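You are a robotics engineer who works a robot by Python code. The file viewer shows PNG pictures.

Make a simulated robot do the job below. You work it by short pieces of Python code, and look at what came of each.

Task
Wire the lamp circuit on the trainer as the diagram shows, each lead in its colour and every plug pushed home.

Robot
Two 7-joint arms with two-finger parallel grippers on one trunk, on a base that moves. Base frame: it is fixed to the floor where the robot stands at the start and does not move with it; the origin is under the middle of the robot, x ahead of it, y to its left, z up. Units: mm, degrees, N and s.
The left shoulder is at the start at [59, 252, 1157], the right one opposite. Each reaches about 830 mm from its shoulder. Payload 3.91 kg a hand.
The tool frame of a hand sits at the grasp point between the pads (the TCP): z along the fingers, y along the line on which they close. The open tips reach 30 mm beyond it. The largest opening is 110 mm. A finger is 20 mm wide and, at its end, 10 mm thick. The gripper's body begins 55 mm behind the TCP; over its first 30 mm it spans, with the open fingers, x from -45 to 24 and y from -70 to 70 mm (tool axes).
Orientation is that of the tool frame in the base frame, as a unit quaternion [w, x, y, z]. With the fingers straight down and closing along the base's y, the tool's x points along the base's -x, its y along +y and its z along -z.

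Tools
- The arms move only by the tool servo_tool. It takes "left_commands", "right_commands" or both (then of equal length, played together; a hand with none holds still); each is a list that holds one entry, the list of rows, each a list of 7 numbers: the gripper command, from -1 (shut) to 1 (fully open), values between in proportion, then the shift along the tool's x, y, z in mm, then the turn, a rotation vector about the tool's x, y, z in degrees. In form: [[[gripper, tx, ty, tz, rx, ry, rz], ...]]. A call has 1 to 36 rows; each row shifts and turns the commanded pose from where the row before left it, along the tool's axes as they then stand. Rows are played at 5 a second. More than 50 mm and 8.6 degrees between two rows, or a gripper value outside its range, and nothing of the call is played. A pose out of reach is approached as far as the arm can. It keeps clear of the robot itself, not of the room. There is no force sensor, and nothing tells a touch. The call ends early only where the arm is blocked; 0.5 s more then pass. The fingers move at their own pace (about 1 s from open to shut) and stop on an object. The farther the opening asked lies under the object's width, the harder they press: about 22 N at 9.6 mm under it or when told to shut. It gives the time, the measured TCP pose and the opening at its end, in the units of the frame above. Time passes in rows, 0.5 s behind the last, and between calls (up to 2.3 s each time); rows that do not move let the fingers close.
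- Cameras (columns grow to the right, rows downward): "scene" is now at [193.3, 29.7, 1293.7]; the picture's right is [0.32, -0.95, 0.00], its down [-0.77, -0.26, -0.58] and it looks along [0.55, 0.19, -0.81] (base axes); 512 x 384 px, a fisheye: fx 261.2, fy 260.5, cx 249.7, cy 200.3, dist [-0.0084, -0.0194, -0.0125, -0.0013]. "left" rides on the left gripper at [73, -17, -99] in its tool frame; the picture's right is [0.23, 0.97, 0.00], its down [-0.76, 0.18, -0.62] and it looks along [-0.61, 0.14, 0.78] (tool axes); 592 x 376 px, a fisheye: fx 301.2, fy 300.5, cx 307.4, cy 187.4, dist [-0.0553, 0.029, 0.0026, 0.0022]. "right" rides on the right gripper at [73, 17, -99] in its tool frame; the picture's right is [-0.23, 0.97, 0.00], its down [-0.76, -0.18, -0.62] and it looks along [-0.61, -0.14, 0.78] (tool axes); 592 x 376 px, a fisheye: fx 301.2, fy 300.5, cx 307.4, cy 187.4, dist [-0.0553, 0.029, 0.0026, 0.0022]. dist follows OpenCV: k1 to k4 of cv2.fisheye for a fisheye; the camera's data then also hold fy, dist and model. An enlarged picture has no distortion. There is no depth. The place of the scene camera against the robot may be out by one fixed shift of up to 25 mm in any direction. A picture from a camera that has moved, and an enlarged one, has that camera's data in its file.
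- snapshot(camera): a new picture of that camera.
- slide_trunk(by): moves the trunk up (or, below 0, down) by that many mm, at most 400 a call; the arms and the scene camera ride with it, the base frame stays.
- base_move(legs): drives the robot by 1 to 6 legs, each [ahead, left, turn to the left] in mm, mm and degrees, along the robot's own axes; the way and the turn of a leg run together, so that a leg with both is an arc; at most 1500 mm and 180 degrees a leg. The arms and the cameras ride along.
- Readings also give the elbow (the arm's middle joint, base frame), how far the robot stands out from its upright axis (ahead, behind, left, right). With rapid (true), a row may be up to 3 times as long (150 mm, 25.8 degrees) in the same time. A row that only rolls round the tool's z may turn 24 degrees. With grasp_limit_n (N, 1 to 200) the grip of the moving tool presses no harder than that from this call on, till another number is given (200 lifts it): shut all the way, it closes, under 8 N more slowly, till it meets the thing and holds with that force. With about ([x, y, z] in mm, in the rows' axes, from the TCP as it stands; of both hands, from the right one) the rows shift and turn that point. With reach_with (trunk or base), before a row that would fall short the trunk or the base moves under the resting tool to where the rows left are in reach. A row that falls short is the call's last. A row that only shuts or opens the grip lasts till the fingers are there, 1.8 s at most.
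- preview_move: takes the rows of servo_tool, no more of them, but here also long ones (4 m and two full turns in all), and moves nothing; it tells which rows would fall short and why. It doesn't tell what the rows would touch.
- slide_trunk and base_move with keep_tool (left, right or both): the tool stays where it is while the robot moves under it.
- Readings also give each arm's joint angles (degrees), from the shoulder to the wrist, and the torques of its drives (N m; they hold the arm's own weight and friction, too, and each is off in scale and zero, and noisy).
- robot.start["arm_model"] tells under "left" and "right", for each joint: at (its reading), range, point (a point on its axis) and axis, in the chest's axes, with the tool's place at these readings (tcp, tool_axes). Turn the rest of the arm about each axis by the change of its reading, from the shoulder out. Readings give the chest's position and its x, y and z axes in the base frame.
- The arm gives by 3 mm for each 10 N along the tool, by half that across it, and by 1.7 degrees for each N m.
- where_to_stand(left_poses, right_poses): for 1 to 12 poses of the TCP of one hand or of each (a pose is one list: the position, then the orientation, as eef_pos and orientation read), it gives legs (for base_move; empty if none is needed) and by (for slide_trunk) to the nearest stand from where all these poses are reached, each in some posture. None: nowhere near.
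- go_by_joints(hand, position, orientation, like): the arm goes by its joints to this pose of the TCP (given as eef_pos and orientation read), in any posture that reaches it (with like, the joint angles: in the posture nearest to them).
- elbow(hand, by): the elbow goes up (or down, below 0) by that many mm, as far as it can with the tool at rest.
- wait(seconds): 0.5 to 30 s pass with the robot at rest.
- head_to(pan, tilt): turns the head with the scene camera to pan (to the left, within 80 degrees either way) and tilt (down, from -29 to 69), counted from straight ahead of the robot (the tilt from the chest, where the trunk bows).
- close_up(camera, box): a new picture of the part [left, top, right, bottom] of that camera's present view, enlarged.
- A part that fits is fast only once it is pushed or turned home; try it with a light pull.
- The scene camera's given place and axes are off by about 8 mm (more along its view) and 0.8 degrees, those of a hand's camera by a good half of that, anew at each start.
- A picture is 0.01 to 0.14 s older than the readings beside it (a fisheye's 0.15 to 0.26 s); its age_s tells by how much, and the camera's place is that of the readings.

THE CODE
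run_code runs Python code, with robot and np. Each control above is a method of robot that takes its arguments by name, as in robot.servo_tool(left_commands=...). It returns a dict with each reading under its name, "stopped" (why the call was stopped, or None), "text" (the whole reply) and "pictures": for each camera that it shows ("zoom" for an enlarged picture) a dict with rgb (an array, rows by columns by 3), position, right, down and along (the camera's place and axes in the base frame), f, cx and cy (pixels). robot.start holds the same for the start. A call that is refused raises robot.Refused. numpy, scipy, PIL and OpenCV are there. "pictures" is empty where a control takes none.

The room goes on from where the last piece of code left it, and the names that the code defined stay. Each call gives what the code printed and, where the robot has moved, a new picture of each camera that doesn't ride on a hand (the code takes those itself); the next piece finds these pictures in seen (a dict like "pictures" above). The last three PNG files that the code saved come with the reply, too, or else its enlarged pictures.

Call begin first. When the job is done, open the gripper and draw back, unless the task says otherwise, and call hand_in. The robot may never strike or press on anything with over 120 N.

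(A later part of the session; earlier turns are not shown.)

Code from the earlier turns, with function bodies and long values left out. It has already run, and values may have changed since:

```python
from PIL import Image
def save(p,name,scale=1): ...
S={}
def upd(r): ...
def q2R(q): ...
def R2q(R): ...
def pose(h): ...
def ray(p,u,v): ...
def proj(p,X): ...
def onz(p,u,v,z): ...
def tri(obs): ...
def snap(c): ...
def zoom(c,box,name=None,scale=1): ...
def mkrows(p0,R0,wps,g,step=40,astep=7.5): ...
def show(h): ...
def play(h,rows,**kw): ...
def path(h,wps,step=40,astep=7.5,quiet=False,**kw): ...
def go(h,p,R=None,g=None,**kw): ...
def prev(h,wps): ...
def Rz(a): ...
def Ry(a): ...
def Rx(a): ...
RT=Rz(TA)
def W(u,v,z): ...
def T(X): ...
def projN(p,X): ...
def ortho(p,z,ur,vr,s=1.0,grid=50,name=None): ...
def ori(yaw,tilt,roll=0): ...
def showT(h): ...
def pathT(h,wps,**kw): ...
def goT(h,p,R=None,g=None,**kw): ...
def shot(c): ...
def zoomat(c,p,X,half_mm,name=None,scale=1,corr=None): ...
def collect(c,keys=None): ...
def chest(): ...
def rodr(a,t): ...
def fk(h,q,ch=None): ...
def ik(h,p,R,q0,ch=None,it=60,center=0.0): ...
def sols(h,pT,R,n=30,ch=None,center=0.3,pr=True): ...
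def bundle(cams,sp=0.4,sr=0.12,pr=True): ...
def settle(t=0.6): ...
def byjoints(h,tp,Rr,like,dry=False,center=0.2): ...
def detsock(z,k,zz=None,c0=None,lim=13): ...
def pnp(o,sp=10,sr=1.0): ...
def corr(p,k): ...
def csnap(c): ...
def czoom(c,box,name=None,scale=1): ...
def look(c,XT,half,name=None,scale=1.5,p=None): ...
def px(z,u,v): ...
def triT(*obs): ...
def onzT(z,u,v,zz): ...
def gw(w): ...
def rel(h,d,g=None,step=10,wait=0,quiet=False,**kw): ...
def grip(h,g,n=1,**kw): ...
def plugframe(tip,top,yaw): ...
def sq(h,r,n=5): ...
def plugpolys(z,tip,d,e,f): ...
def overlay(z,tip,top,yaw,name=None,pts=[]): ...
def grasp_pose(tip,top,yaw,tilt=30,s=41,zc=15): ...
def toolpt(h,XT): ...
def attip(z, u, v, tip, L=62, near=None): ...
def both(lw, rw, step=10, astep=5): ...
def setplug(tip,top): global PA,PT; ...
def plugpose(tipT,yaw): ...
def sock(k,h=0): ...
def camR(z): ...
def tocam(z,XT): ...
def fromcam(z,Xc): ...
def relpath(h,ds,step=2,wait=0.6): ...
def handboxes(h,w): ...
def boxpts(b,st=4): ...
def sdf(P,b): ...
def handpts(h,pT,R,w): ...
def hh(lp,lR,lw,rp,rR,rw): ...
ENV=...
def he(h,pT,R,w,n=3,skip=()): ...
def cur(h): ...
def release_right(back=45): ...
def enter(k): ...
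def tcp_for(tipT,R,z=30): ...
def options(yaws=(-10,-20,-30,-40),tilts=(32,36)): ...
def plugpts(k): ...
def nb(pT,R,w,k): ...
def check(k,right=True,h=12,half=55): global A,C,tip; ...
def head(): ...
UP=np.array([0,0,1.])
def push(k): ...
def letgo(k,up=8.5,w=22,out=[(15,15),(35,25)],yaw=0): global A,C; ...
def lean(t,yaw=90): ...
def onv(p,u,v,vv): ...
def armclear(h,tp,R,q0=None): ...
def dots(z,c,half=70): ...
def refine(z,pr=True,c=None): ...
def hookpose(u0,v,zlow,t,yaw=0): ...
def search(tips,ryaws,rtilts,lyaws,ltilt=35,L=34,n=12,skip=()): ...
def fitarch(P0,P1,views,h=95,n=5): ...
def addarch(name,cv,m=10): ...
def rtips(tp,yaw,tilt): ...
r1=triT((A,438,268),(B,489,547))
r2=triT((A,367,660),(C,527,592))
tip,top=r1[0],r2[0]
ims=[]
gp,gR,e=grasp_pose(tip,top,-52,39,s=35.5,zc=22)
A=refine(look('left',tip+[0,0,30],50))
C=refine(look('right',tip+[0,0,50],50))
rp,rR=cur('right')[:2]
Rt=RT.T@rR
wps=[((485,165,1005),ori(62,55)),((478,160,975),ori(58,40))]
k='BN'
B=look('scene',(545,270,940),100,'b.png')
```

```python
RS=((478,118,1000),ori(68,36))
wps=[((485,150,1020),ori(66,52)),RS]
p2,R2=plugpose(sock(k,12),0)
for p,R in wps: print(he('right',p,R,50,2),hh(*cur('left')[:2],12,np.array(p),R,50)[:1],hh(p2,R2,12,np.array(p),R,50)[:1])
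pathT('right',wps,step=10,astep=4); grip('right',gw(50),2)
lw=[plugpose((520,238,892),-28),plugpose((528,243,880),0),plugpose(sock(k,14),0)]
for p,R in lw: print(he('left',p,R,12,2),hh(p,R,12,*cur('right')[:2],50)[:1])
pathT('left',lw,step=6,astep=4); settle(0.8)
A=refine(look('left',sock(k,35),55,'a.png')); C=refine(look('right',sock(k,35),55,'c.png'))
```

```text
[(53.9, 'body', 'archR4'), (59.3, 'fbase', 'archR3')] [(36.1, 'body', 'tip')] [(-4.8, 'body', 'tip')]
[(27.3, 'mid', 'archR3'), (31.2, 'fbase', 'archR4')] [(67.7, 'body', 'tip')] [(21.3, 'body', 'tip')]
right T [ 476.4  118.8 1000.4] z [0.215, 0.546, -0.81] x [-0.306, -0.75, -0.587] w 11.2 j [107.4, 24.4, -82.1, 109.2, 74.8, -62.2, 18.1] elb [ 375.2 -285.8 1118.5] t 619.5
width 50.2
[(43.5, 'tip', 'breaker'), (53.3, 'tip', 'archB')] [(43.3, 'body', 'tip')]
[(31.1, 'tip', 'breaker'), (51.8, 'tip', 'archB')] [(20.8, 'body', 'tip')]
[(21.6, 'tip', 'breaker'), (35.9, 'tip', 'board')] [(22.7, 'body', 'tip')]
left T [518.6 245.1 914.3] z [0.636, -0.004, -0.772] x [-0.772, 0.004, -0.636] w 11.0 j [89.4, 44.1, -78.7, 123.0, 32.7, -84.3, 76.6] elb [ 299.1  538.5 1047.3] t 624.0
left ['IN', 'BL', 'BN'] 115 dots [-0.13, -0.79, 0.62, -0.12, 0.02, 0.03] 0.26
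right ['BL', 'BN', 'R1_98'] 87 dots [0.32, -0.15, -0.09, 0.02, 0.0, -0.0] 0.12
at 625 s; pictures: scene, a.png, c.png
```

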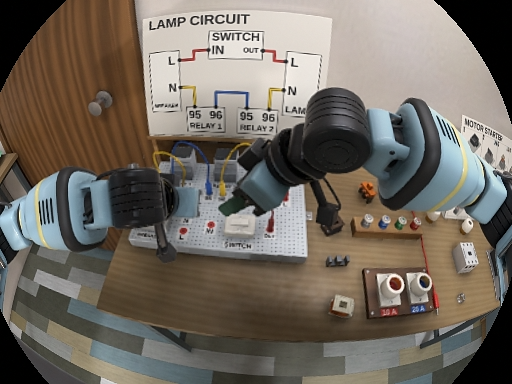

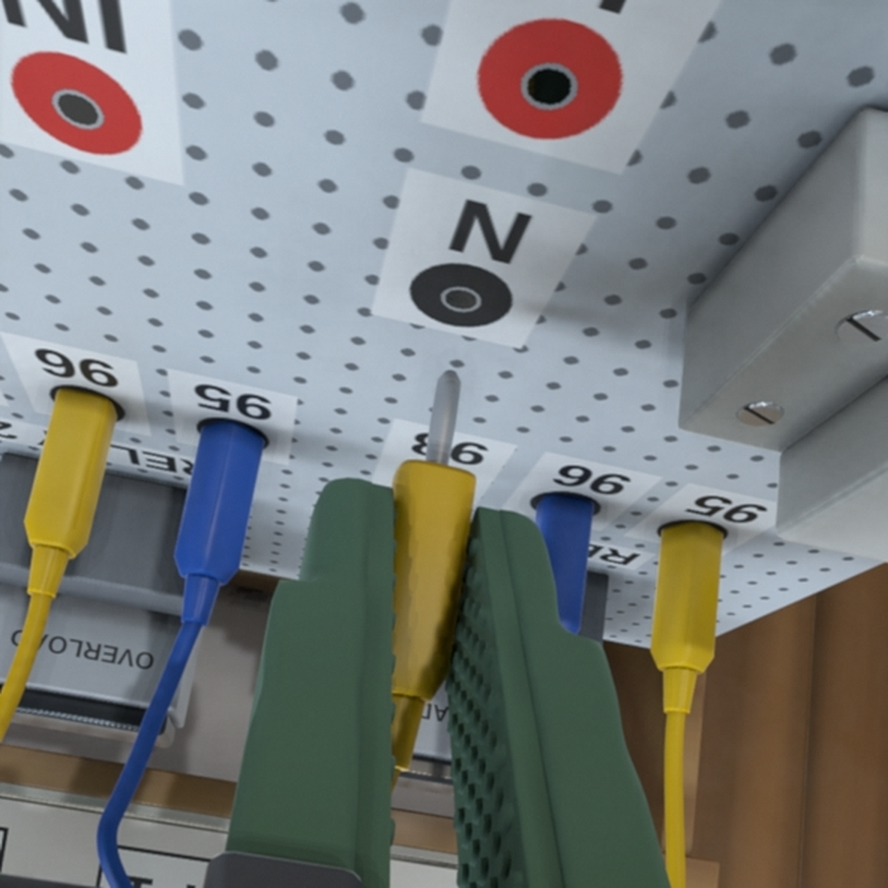

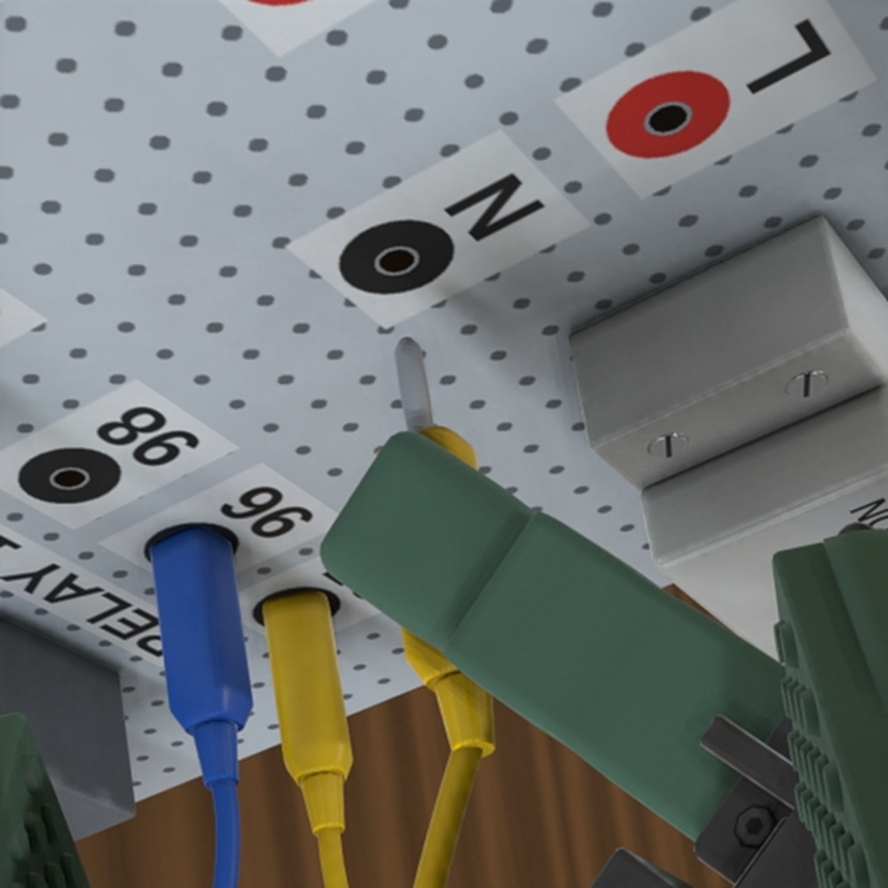

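```python
r1=triT((A,451,370),(C,407,338)); r2=triT((A,393,766),(C,473,747)); print(r1,r2); tip,top=r1[0],r2[0]; print(np.linalg.norm(tip-top))
setplug(tip,top); TC=tocam(A,tip); TC2=tocam(A,top)
overlay(A,tip,top,0,'b.png')
assert np.linalg.norm(tip[:2]-sock(k)[:2])<5 and abs(np.linalg.norm(tip-top)-62)<2
goT('left',*plugpose(sock(k,9),0),step=3); settle(0.7); check(k,right=False)
enter(k)
```

```text
(array([534.1, 245.1, 861.6]), [0.0, 0.0]) (array([534.5, 245.3, 923.5]), [0.2, 0.2])
61.99054422245846
PT [21.3  0.5 50.7] PA [0.641, -0.003, 0.768] angle 39.9
left T [518.4 245.6 910.2] z [0.638, -0.0, -0.77] x [-0.77, -0.001, -0.638] w 11.0 j [89.0, 43.9, -78.9, 123.0, 32.1, -84.7, 77.2] elb [ 298.6  535.  1047.6] t 625.5
left ['BL', 'BN'] 104 dots [-0.93, -0.58, -0.92, -0.01, -0.03, -0.06] 0.28
tip-socket (rigid grasp) [-0.4  0.4  9.5] torques [14.0, 2.04, 5.86, 3.34, -0.91, -0.1, -0.13]
left T [518.7 244.5 903.8] z [0.634, -0.001, -0.773] x [-0.773, -0.001, -0.634] w 11.0 j [88.7, 43.7, -80.2, 122.1, 31.3, -83.5, 77.8] elb [ 299.7  535.1 1047.8] t 628.0
left ['BL'] 100 dots [-0.33, 0.82, -1.26, -0.04, 0.05, 0.05] 0.28
tip-socket (rigid grasp) [ 0.4 -0.5  2.8] torques [14.07, 1.7, 5.89, 3.39, -0.89, -0.1, -0.14]
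left T [518.1 244.  897.8] z [0.634, 0.001, -0.773] x [-0.773, -0.001, -0.634] w 11.0 j [87.8, 43.7, -80.5, 121.8, 30.2, -82.9, 78.0] elb [ 296.1  534.8 1044.8] t 629.8
left ['BL'] 98 dots [0.24, -1.13, -0.51, -0.03, -0.02, 0.05] 0.3
tip-socket (rigid grasp) [-0.2  0.1 -4.6] torques [13.84, 1.84, 5.64, 3.36, -0.83, 0.0, -0.1]
right ['IN', 'BL', 'R1_98'] 93 dots [0.25, -0.13, -0.12, 0.02, 0.02, -0.0] 0.11
at 630 s; pictures: scene, b.png, a.png, c.png
```

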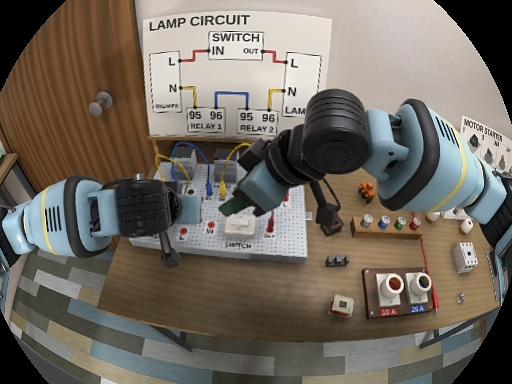

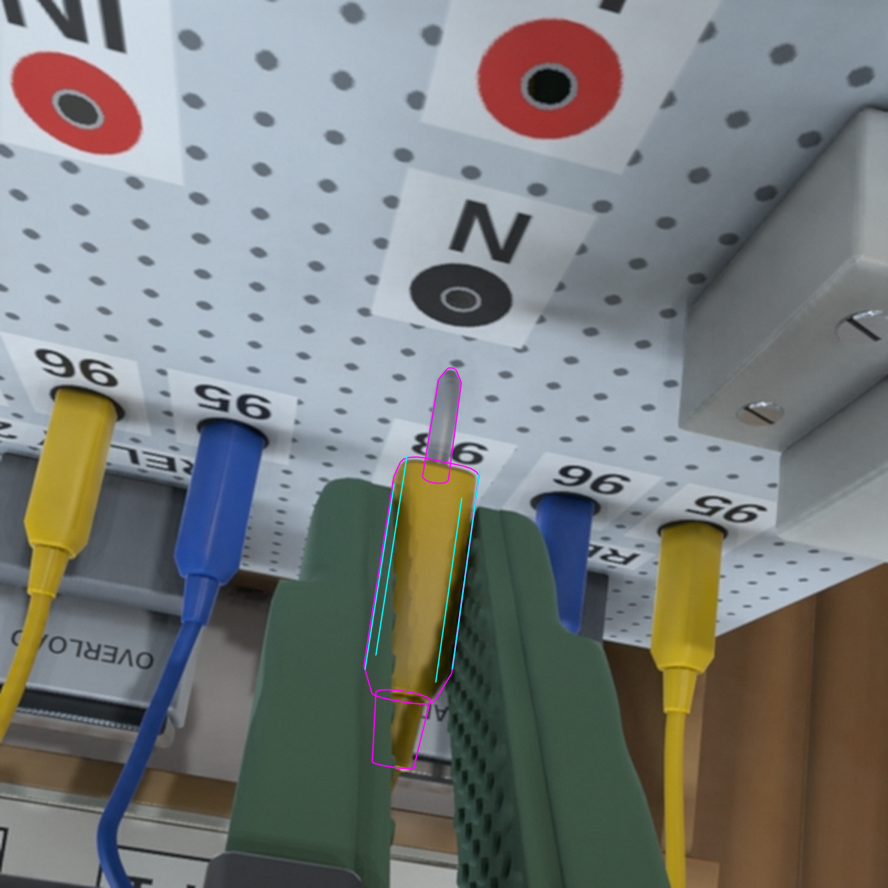

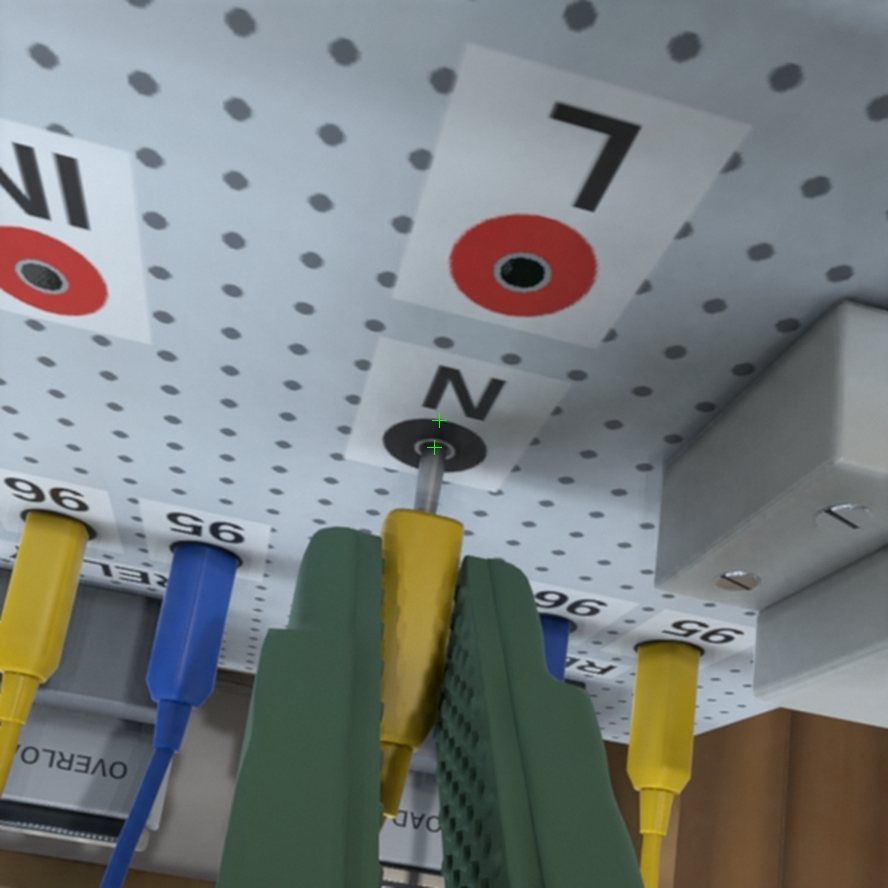

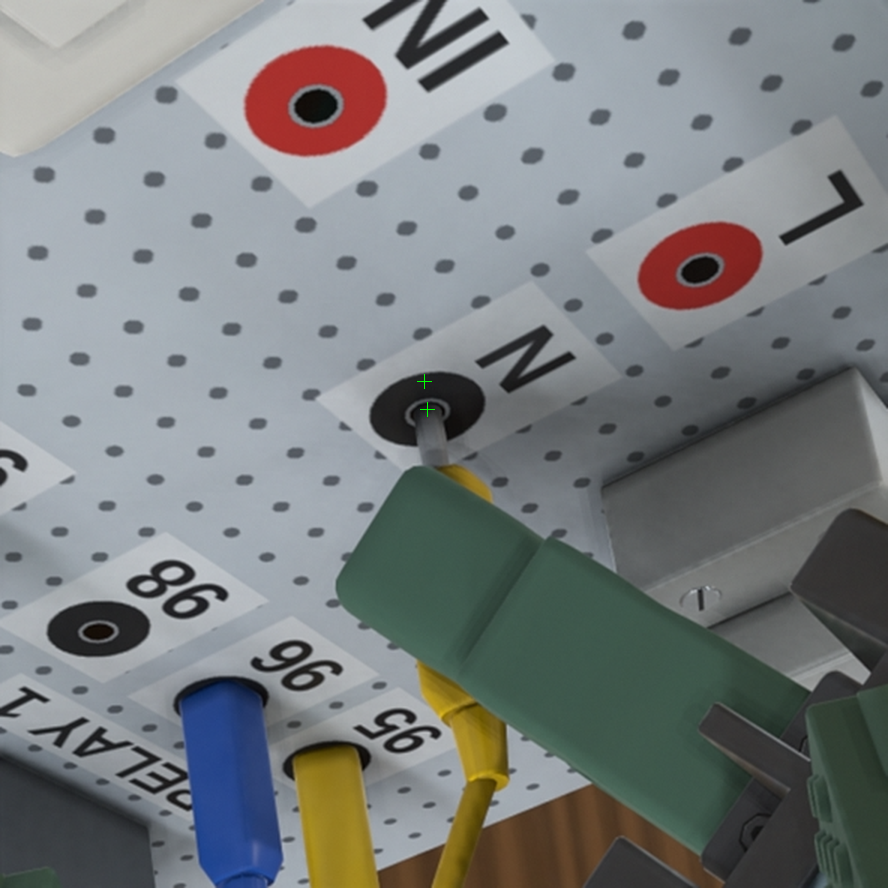

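```python
push(k); print(he('left',*cur('left')[:2],12,4))
```

```text
left T [518.5 244.6 884.7] z [0.641, 0.001, -0.767] x [-0.767, -0.001, -0.641] w 11.0 j [86.1, 43.5, -81.1, 120.8, 27.8, -81.5, 78.4] elb [ 292.4  533.1 1036.3] t 632.7
left ['BL'] 88 dots [0.7, -0.01, -0.3, -0.03, 0.05, -0.02] 0.3
tip-socket (rigid grasp) [ -0.1   0.1 -17.9] torques [10.44, 1.81, 3.25, 1.89, -0.25, 0.03, -0.11]
w 11.0
left T [517.3 244.6 883.2] z [0.645, 0.003, -0.764] x [-0.764, -0.003, -0.645] w 11.0 j [85.9, 43.5, -81.1, 120.8, 27.3, -81.4, 78.5] elb [ 291.4  534.7 1035.5] t 634.1
left ['BL'] 85 dots [0.57, -0.48, 0.07, -0.01, 0.06, 0.04] 0.31
tip-socket (rigid grasp) [  0.1   0.1 -18.3] torques [8.06, 1.99, 1.07, 1.31, 0.48, 0.06, -0.11]
left T [517.8 244.7 882.8] z [0.651, 0.001, -0.759] x [-0.759, -0.002, -0.651] w 11.0 j [85.7, 43.5, -81.2, 120.7, 26.8, -81.2, 78.5] elb [ 291.3  533.  1036.3] t 635.3
left ['BL'] 65 dots [-0.66, -1.01, -0.22, 0.07, 0.02, 0.02] 0.26
tip-socket (rigid grasp) [  0.8   0.1 -18.6] torques [6.33, 1.71, -0.2, 0.18, 0.95, 0.08, -0.11]
right ['IN', 'BL', 'R1_98'] 94 dots [-0.05, -0.63, -0.39, 0.07, 0.05, -0.02] 0.12
[(4.5, 'tip', 'board'), (9.5, 'fbase', 'breaker'), (28.5, 'body', 'lever'), (32.3, 'tip', 'table')]
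at 635 s; pictures: scene, a.png, c.png
```

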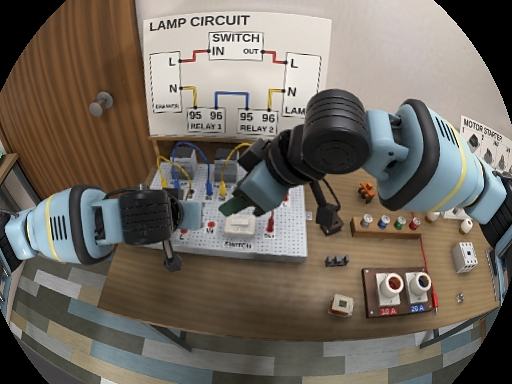

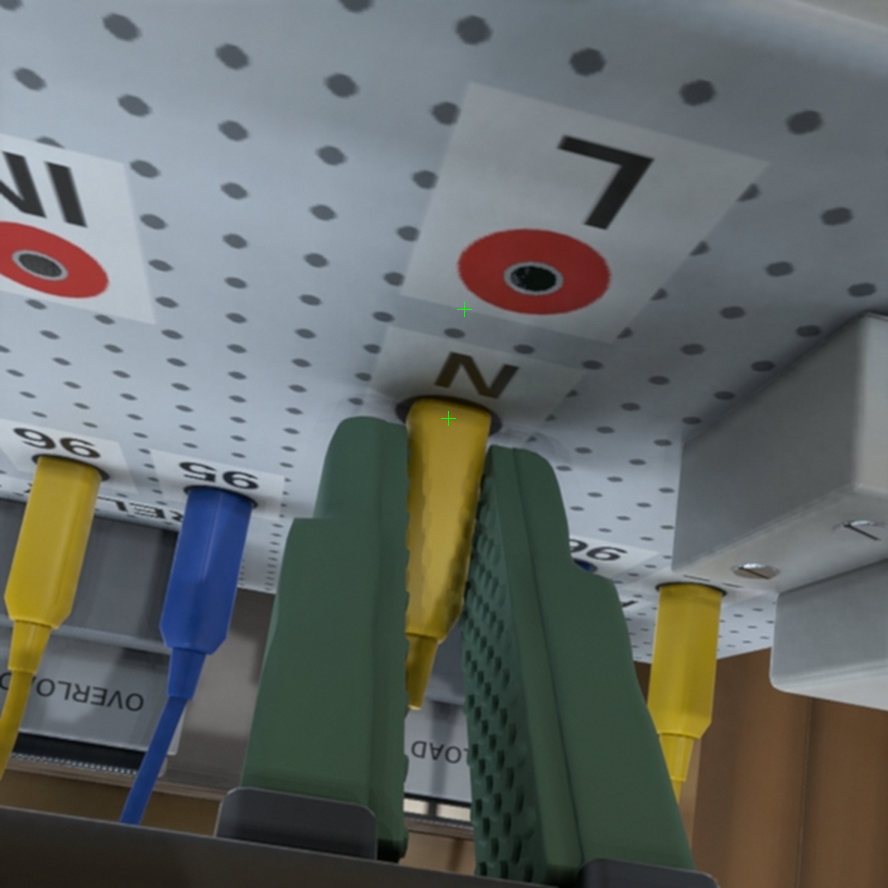

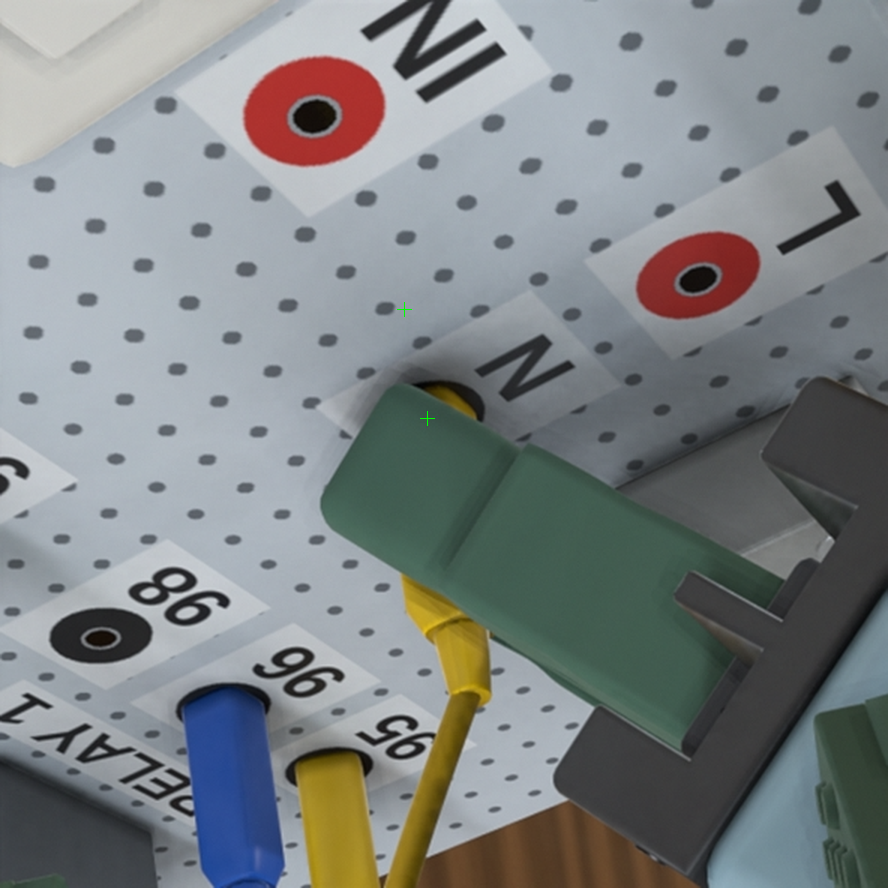

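```python
rp2=np.array((468,92,1015.)); R=ori(72,34)
lp,lR=cur('left')[:2]
print(he('right',rp2,R,50,2),hh(lp+[-50,0,48],lR,19,rp2,R,50)[:1])
goT('right',rp2,R,step=8)
letgo(k,w=19,out=[(15,15),(30,25)],yaw=0)
```

```text
[(20.0, 'tip', 'archR3'), (28.1, 'tip', 'archR2')] [(48.0, 'body', 'tip')]
right T [ 469.5   92.3 1015.7] z [0.18, 0.537, -0.824] x [-0.252, -0.785, -0.566] w 50.2 j [108.4, 28.1, -80.5, 111.2, 80.4, -64.4, 11.6] elb [ 365.7 -305.5 1128.7] t 637.2
left T [519.4 244.6 883.8] z [0.641, 0.0, -0.767] x [-0.767, -0.004, -0.641] w 11.0 j [85.8, 43.5, -80.9, 120.8, 27.6, -81.5, 78.2] elb [ 293.8  538.8 1034.5] t 638.6
width 18.7
left T [474.6 246.1 920.6] z [0.636, 0.001, -0.771] x [-0.771, -0.003, -0.636] w 18.7 j [87.7, 46.1, -79.2, 132.0, 31.1, -90.0, 81.4] elb [ 289.7  547.3 1048.7] t 642.3
left ['BL'] 105 dots [0.57, -0.36, -0.78, 0.01, 0.02, 0.06] 0.21
right ['IN', 'BL', 'R1_98'] 113 dots [0.49, -0.02, -1.08, 0.02, 0.01, -0.02] 0.12
at 642 s; pictures: scene, a.png, c.png
```

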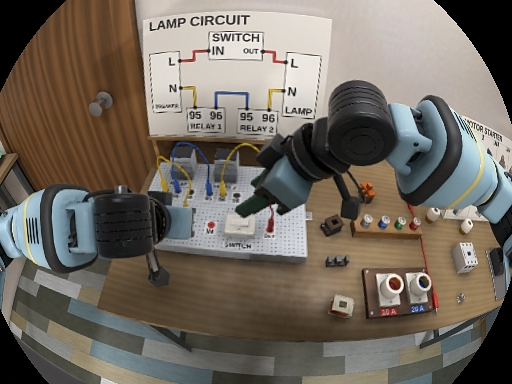

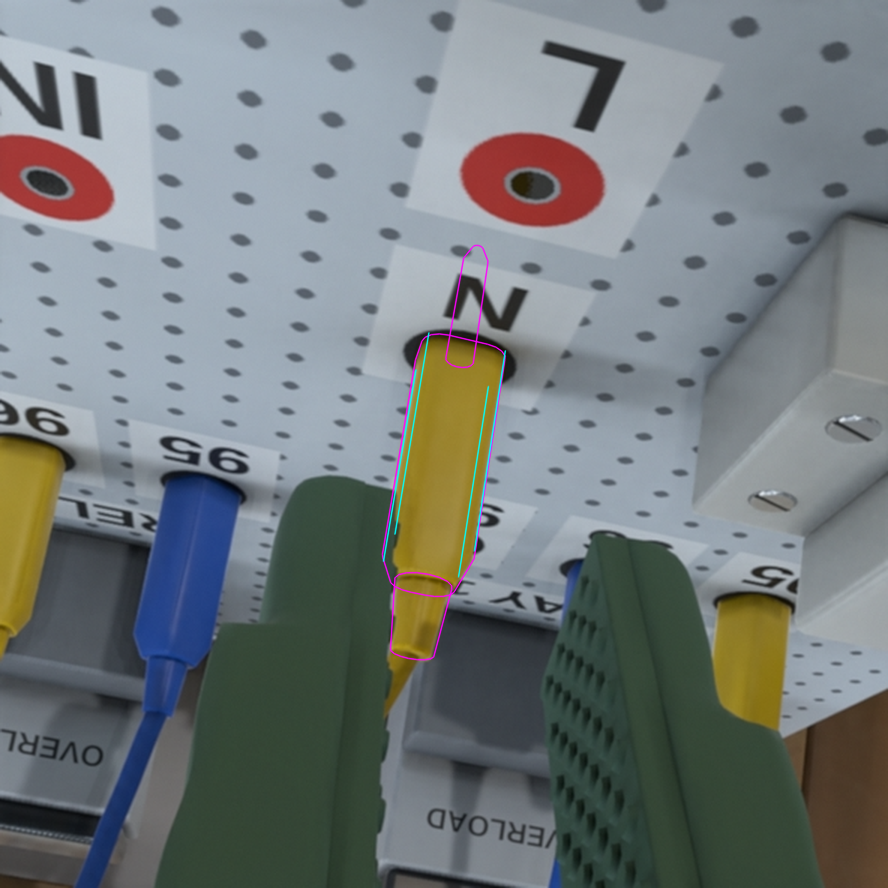

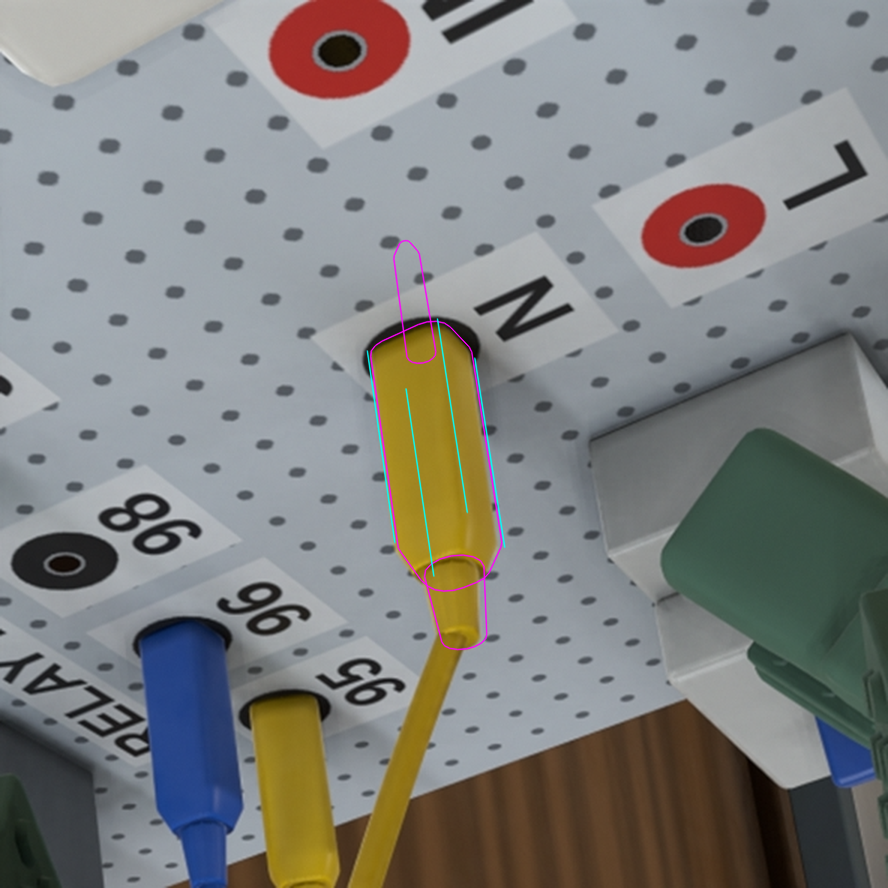

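```python
pathT('left',[((450,255,975),ori(0,38)),((425,340,1050),ori(-15,30)),((420,430,1080),ori(-25,25))],step=20,astep=6)
settle(0.8)
C=refine(look('right',(565,285,930),90,'c.png')); B=refine(look('scene',(565,285,930),100,'b.png'))
```

```text
left T [ 417.3  427.6 1079.8] z [0.389, -0.178, -0.904] x [-0.819, 0.383, -0.428] w 18.7 j [100.8, 84.2, -55.4, 129.8, 93.0, -83.0, 21.1] elb [ 117.8  655.3 1157.8] t 645.8
right ['R1_98'] 60 dots [0.31, -0.26, -0.55, 0.01, 0.0, -0.01] 0.12
scene [] 71 dots [-0.02, -0.18, 0.34, 0.02, 0.01, 0.01] 0.09
at 647 s; pictures: scene, c.png, b.png
```

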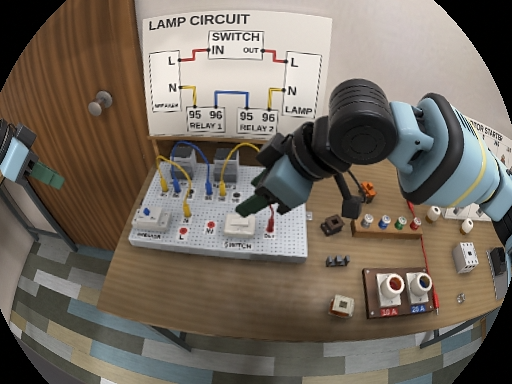

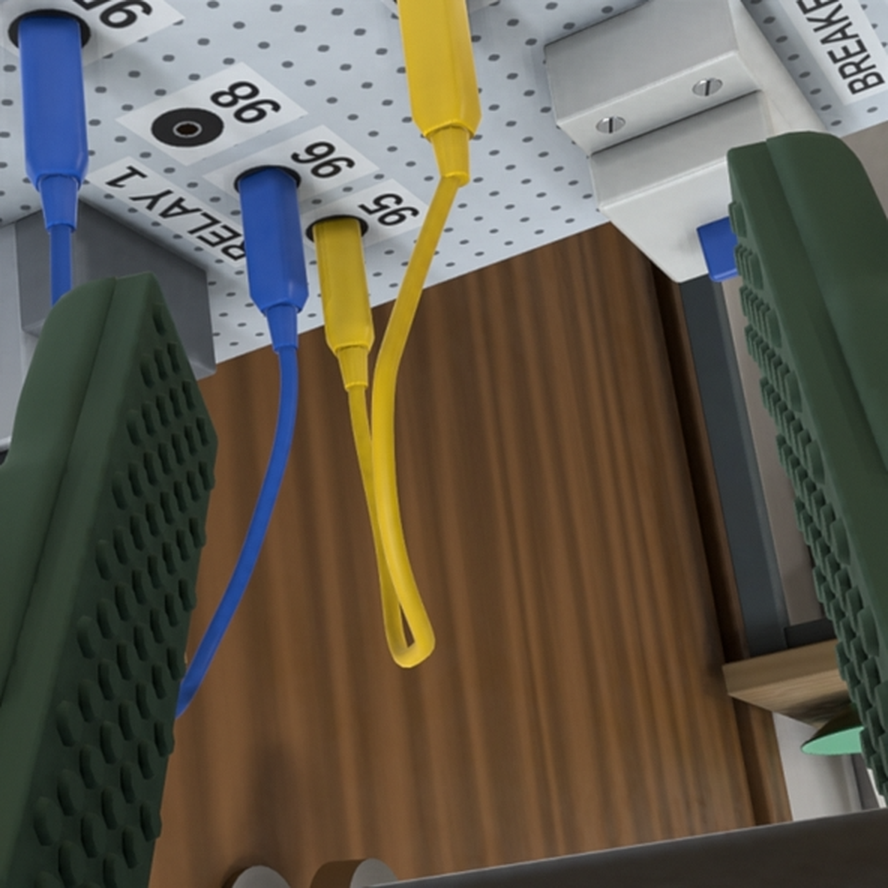

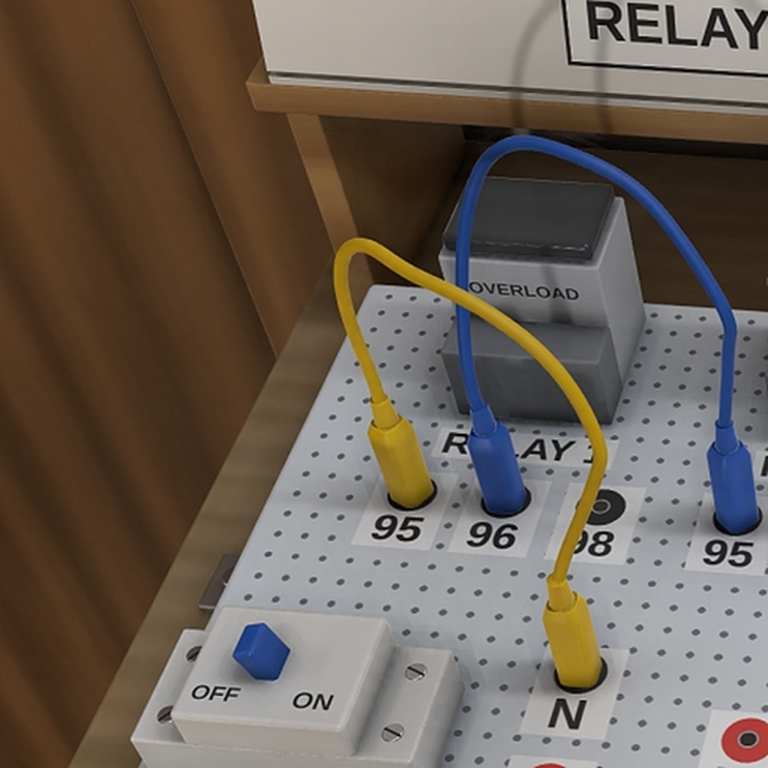

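```python
cY2=fitarch(sock('BN',44),sock('R1_95',44),[(C,[(430,235),(400,325),(385,400),(386,490),(400,570),(424,640),(408,660),(392,620),(375,510),(360,420)]),(B,[(578,540),(597,480),(595,435),(560,372),(500,320),(420,278),(358,246),(341,275),(355,335),(372,380)])],h=80)
print(cY2[::25].round()); addarch('archY2',cY2)
print([(j['range']) for j in robot.start['arm_model']['right']['joints']] if 'joints' in robot.start['arm_model']['right'] else robot.start['arm_model']['right'].keys())
pathT('right',[((440,40,1070),ori(72,30)),((470,-180,1060),ori(80,15)),((520,-290,985),ori(90,0))],step=22,astep=6); settle(0.8)
p=csnap('right'); C=look('right',(520,-330,830),200,'c.png',p=p)
ortho(p,824,(300,700),(-440,-240),2.2,20,'o.png');
```

```text
rms 3.82
[[534. 245. 893.]
 [538. 233. 913.]
 [546. 229. 931.]
 [554. 232. 946.]
 [560. 243. 959.]
 [565. 261. 970.]
 [571. 280. 975.]
 [583. 298. 972.]
 [593. 309. 963.]
 [596. 314. 948.]
 [594. 314. 930.]
 [594. 315. 911.]]
dict_keys(['at', 'range', 'point', 'axis', 'slides', 'tcp', 'tool_axes'])
right T [ 519.  -290.5  987. ] z [-0.003, 0.001, -1.0] x [-0.003, -1.0, -0.001] w 50.2 j [112.2, 59.9, -83.5, 96.6, 89.3, -94.6, -53.1] elb [ 258.2 -447.7 1151.8] t 652.0
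at 653 s; pictures: scene, c.png, o.png
```

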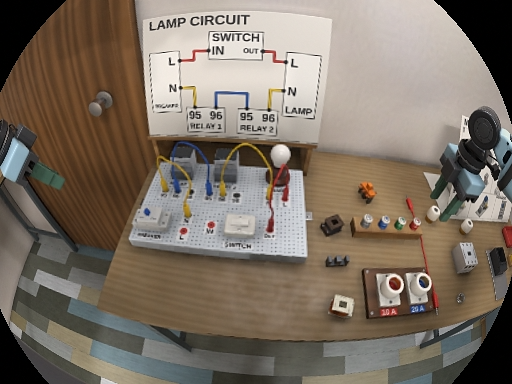

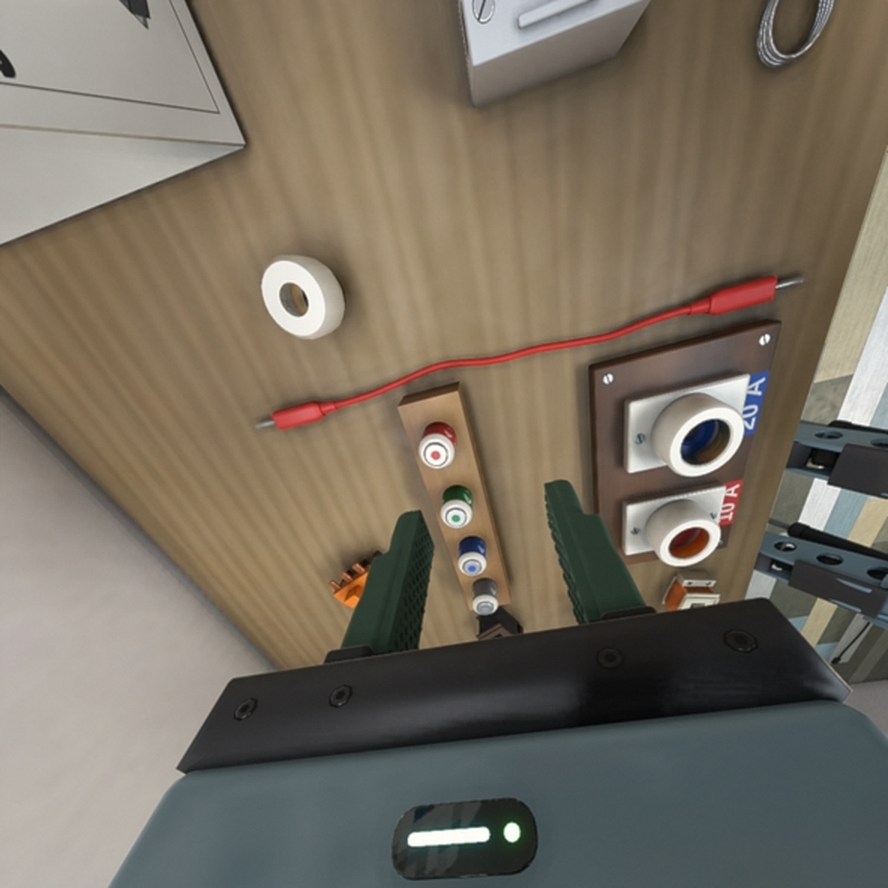

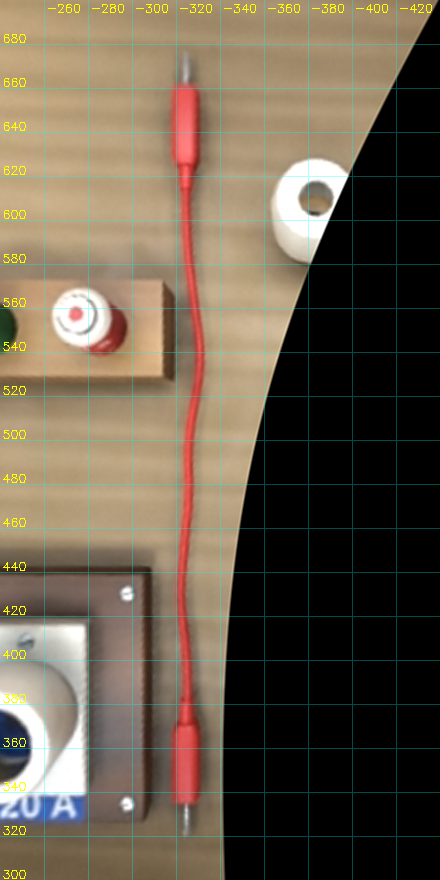

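```python
print(robot.start['arm_model']['right']['range'])
ENV['rack']=[(526,572),(-319,-125),(821,848.5)]
for yaw in (180,175,170):
    R=ori(yaw,0); p=np.array([586,-326,851.2]); q,err,m,_=ik('right',W(*p),R,[105,60,-85,90,85,-90,-140])
    print(yaw,q.round(),round(err,2),round(m),he('right',p,R,16,4),armclear('right',p,R,q.tolist())[1:])
```

```text
[[-66.0, 170.0], [-23.0, 147.0], [-147.0, 147.0], [2.0, 144.0], [-164.0, 164.0], [-115.0, 115.0], [-172.0, 172.0]]
180 [ 100.   49.  -86.   71.   83.  -80. -158.] 0.0 14 [(0.0, 'tip', 'table'), (1.0, 'fbase', 'cap1'), (3.0, 'mid', 'rack'), (16.0, 'fbase', 'fuses')] (array([ 294.6, -410.2, 1098.2]), array([ 586. , -326.1, 1041.3]), [(115, 'poster'), (168, 'fuses'), (172, 'cap1')])
175 [ 100.   49.  -86.   71.   83.  -80. -153.] 0.0 19 [(0.0, 'tip', 'table'), (0.1, 'fbase', 'cap1'), (3.7, 'mid', 'rack'), (17.9, 'fbase', 'fuses')] (array([ 294.5, -410.2, 1098.1]), array([ 586. , -326.1, 1041.3]), [(115, 'poster'), (168, 'fuses'), (172, 'cap1')])
170 [ 100.   49.  -86.   71.   83.  -80. -148.] 0.0 24 [(-0.6, 'fbase', 'cap1'), (0.0, 'tip', 'table'), (4.6, 'mid', 'rack'), (19.6, 'fbase', 'fuses')] (array([ 294.5, -410.2, 1097.9]), array([ 586. , -326.1, 1041.3]), [(115, 'poster'), (168, 'fuses'), (172, 'cap1')])
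at 653 s; pictures: none, as the robot has not moved
```

```python
R=ori(181,0)
pathT('right',[((550,-300,985),ori(135,0),gw(14)),((584,-322,960),R),((587,-326,912),R)],step=15,astep=8); settle(0.8); showT('right')
p=csnap('right'); C=look('right',(590,-330,835),75,'c.png',p=p)
ortho(C,824.5,(545,665),(-400,-280),6,10,'o.png');
```

```text
right T [ 585.9 -326.5  910.6] z [-0.0, -0.002, -1.0] x [1.0, 0.022, -0.0] w 14.1 j [105.5, 51.0, -85.2, 73.8, 84.9, -86.2, -158.5] elb [ 292.  -417.7 1123.3] t 656.4
right T [ 585.9 -326.1  910.8] z [-0.0, -0.002, -1.0] x [1.0, 0.022, -0.0] w 14.1 j [105.5, 51.0, -85.2, 73.8, 84.9, -86.2, -158.4] elb [ 292.  -417.7 1123.3] t 657.2
at 657 s; pictures: scene, c.png, o.png
```

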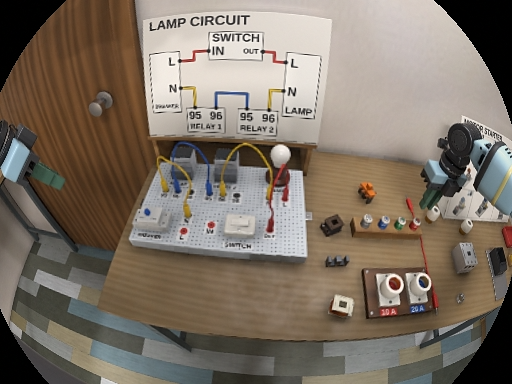

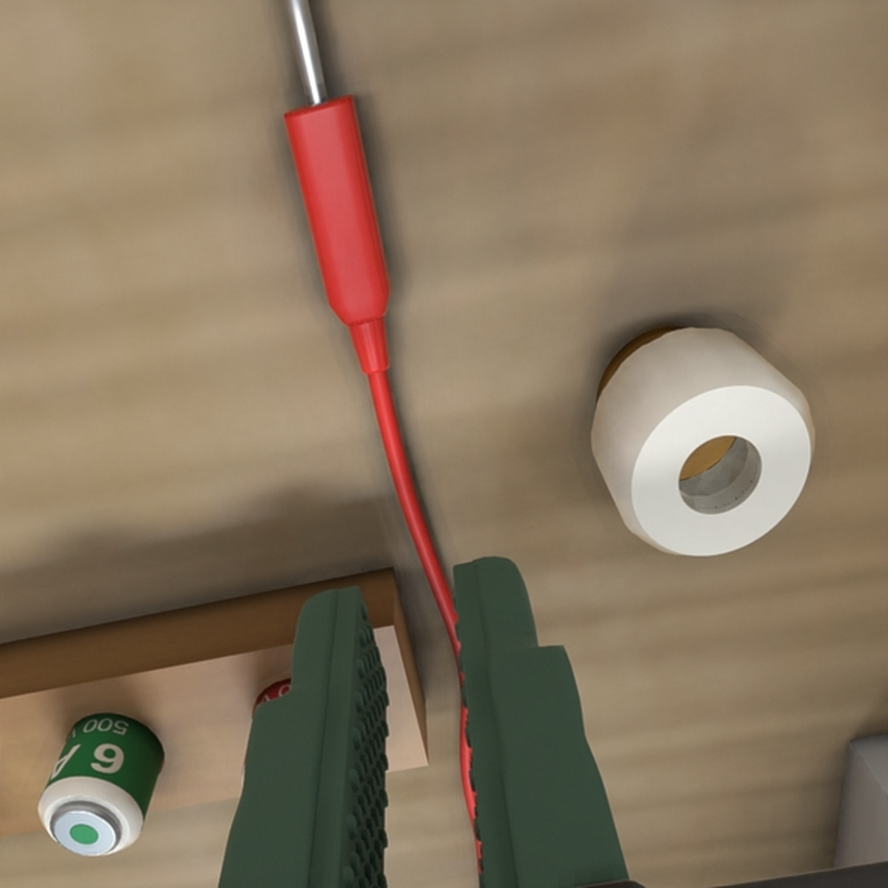

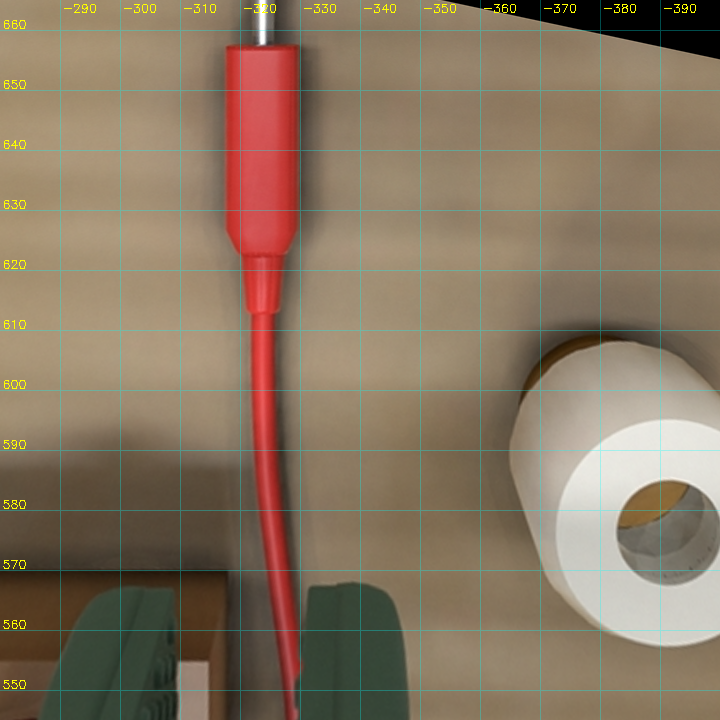

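```python
R=ori(182,0)
goT('right',(584,-324.7,880),R,step=6); settle(0.6); showT('right')
goT('right',(583.5,-324.7,858),R,step=4); settle(0.6); showT('right')
goT('right',(583.5,-324.7,851.2),R,step=2.5); settle(0.6); showT('right'); print(S['right_joint torques'])
C=look('right',(590,-325,825),50,'a.png')
grip('right',-1,3); settle(0.6); showT('right')
C=look('right',(590,-325,825),50,'c.png')
```

```text
right T [ 584.7 -324.6  880.1] z [-0.001, -0.004, -1.0] x [1.0, 0.029, -0.001] w 14.1 j [102.4, 50.5, -85.4, 73.2, 83.7, -83.1, -158.8] elb [ 288.3 -416.3 1108.9] t 658.7
right T [ 584.5 -324.8  880.1] z [0.001, -0.004, -1.0] x [1.0, 0.029, 0.001] w 14.1 j [102.4, 50.5, -85.4, 73.3, 83.7, -83.1, -158.8] elb [ 288.3 -416.3 1108.9] t 659.3
right T [ 582.1 -322.9  859. ] z [-0.001, 0.004, -1.0] x [0.999, 0.038, -0.001] w 14.1 j [101.2, 50.0, -87.4, 72.2, 84.4, -79.9, -159.7] elb [ 292.5 -411.1 1106.7] t 660.9
right T [ 581.9 -322.9  859. ] z [-0.001, 0.004, -1.0] x [0.999, 0.038, -0.001] w 14.1 j [101.2, 50.0, -87.4, 72.2, 84.4, -79.9, -159.7] elb [ 292.5 -411.1 1106.7] t 661.5
right T [ 582.2 -326.5  851.4] z [0.002, -0.002, -1.0] x [0.999, 0.04, 0.002] w 14.1 j [100.6, 49.6, -87.6, 71.2, 83.8, -79.2, -160.2] elb [ 291.5 -407.9 1101.9] t 662.8
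right T [ 582.5 -326.3  851.3] z [0.002, -0.002, -1.0] x [0.999, 0.04, 0.002] w 14.1 j [100.5, 49.5, -87.6, 71.1, 83.8, -79.2, -160.2] elb [ 293.9 -409.7 1101.9] t 663.4
[18.01, 3.61, 5.37, 1.41, -0.17, 0.11, -0.23]
width 2.7
right T [ 582.5 -326.3  851.3] z [0.002, -0.002, -1.0] x [0.999, 0.04, 0.002] w 2.7 j [100.5, 49.5, -87.6, 71.1, 83.8, -79.2, -160.2] elb [ 293.9 -409.7 1101.9] t 664.9
at 665 s; pictures: scene, a.png, c.png
```

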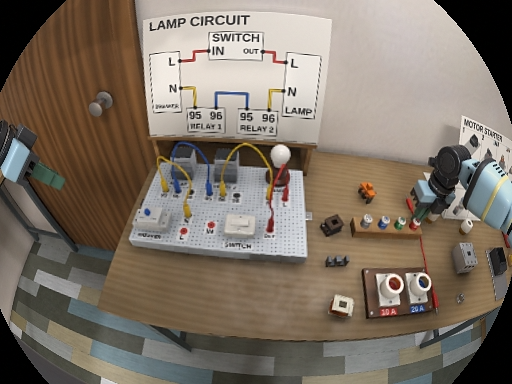

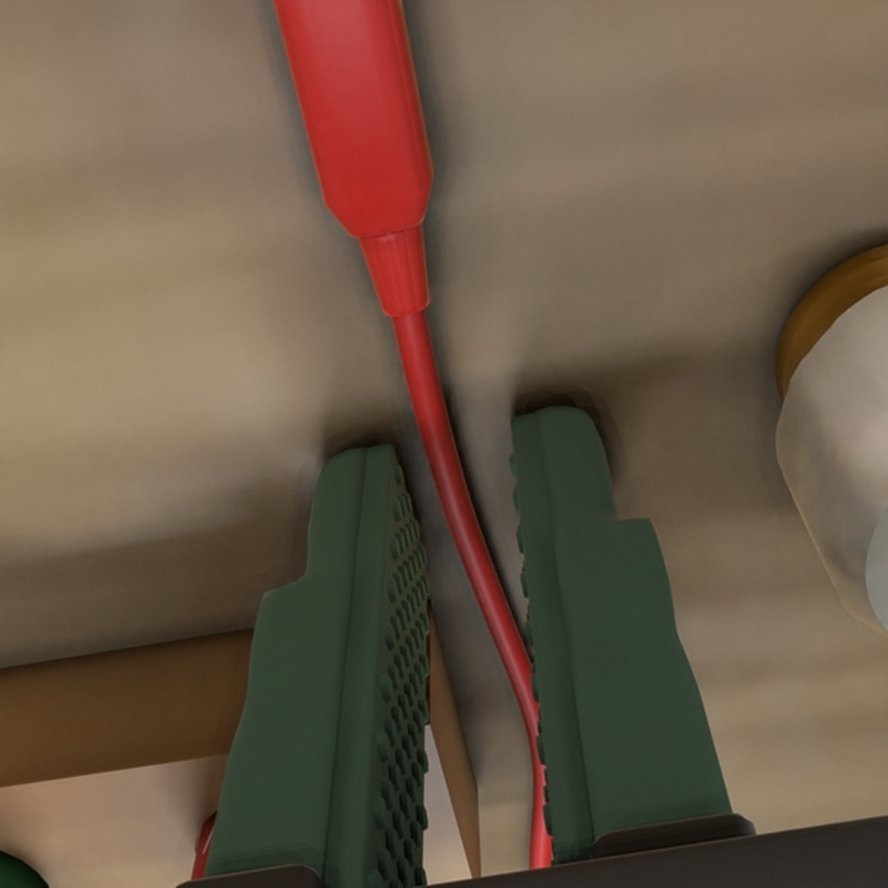

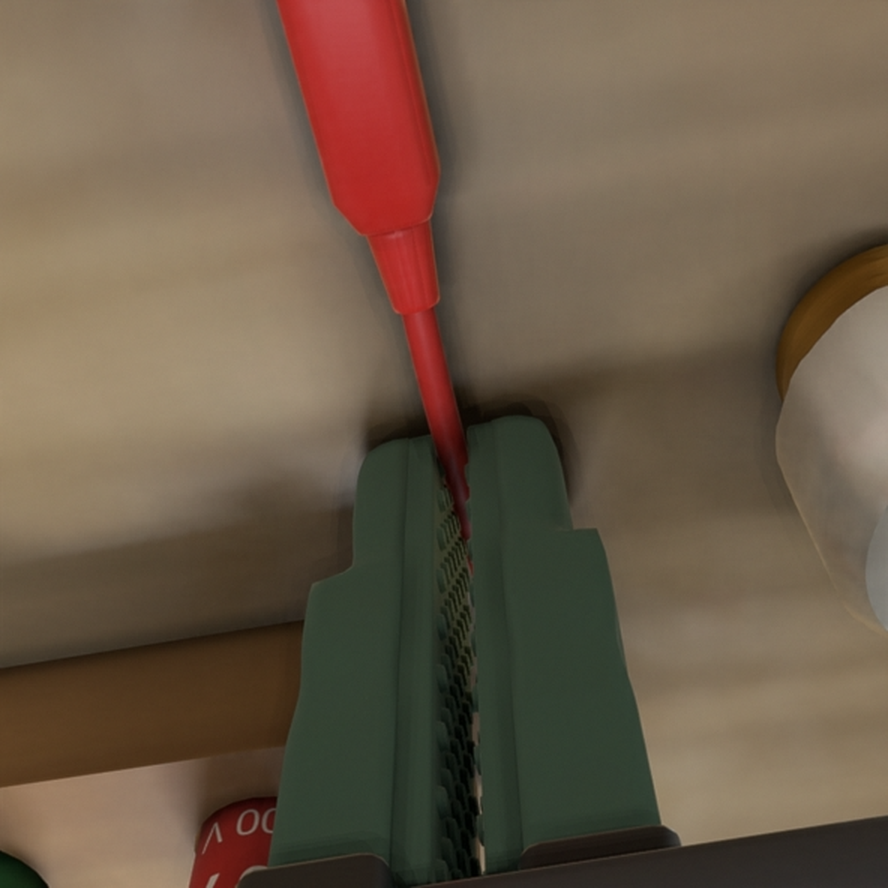

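```python
wps=[((584,-327,875),ori(182,0)),((580,-330,900),ori(182,0)),((550,-336,946),ori(181,5)),((516,-342,984),ori(180,10)),((480,-348,1014),ori(178,15)),((465,-352,1060),ori(172,20))]
for p,R in wps: print(he('right',p,R,3,2),ik('right',W(*p),R,S['right_joint angles'])[2].round())
pathT('right',wps,step=8); settle(0.6)
B=look('scene',(450,-340,940),200,'a.png'); print(S['right_gripper_width'])
pathT('right',[((460,-352,1120),ori(165,26)),((460,-350,1180),ori(155,30))],step=8); settle(1.5)
B=look('scene',(440,-340,1030),220,'b.png'); C=look('right',(460,-350,1130),90,'c.png'); print(S['right_gripper_width'])
```

```text
[(1.6, 'tip', 'rack'), (13.1, 'mid', 'cap1')] 12.0
[(16.2, 'tip', 'cap1'), (19.4, 'mid', 'fuses')] 13.0
[(39.5, 'body', 'poster'), (43.8, 'tip', 'fuses')] 15.0
[(51.0, 'body', 'poster'), (81.7, 'tip', 'fuses')] 13.0
[(48.5, 'cam', 'poster'), (112.9, 'tip', 'fusebase')] 6.0
[(38.4, 'cam', 'poster'), (153.7, 'tip', 'fusebase')] 0.0
right T [ 466.6 -351.1 1059.8] z [-0.335, 0.051, -0.941] x [0.931, -0.136, -0.339] w 2.7 j [124.8, 62.1, -91.0, 85.8, 105.8, -114.8, -144.5] elb [ 238.6 -457.3 1191.9] t 672.2
2.7
right T [ 460.8 -351.4 1181.1] z [-0.456, 0.208, -0.866] x [0.785, -0.364, -0.501] w 2.7 j [164.1, 45.7, -144.1, 68.4, 141.5, -115.4, -144.7] elb [ 239.7 -402.  1329.2] t 676.5
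2.7
at 678 s; pictures: scene, a.png, b.png, c.png
```

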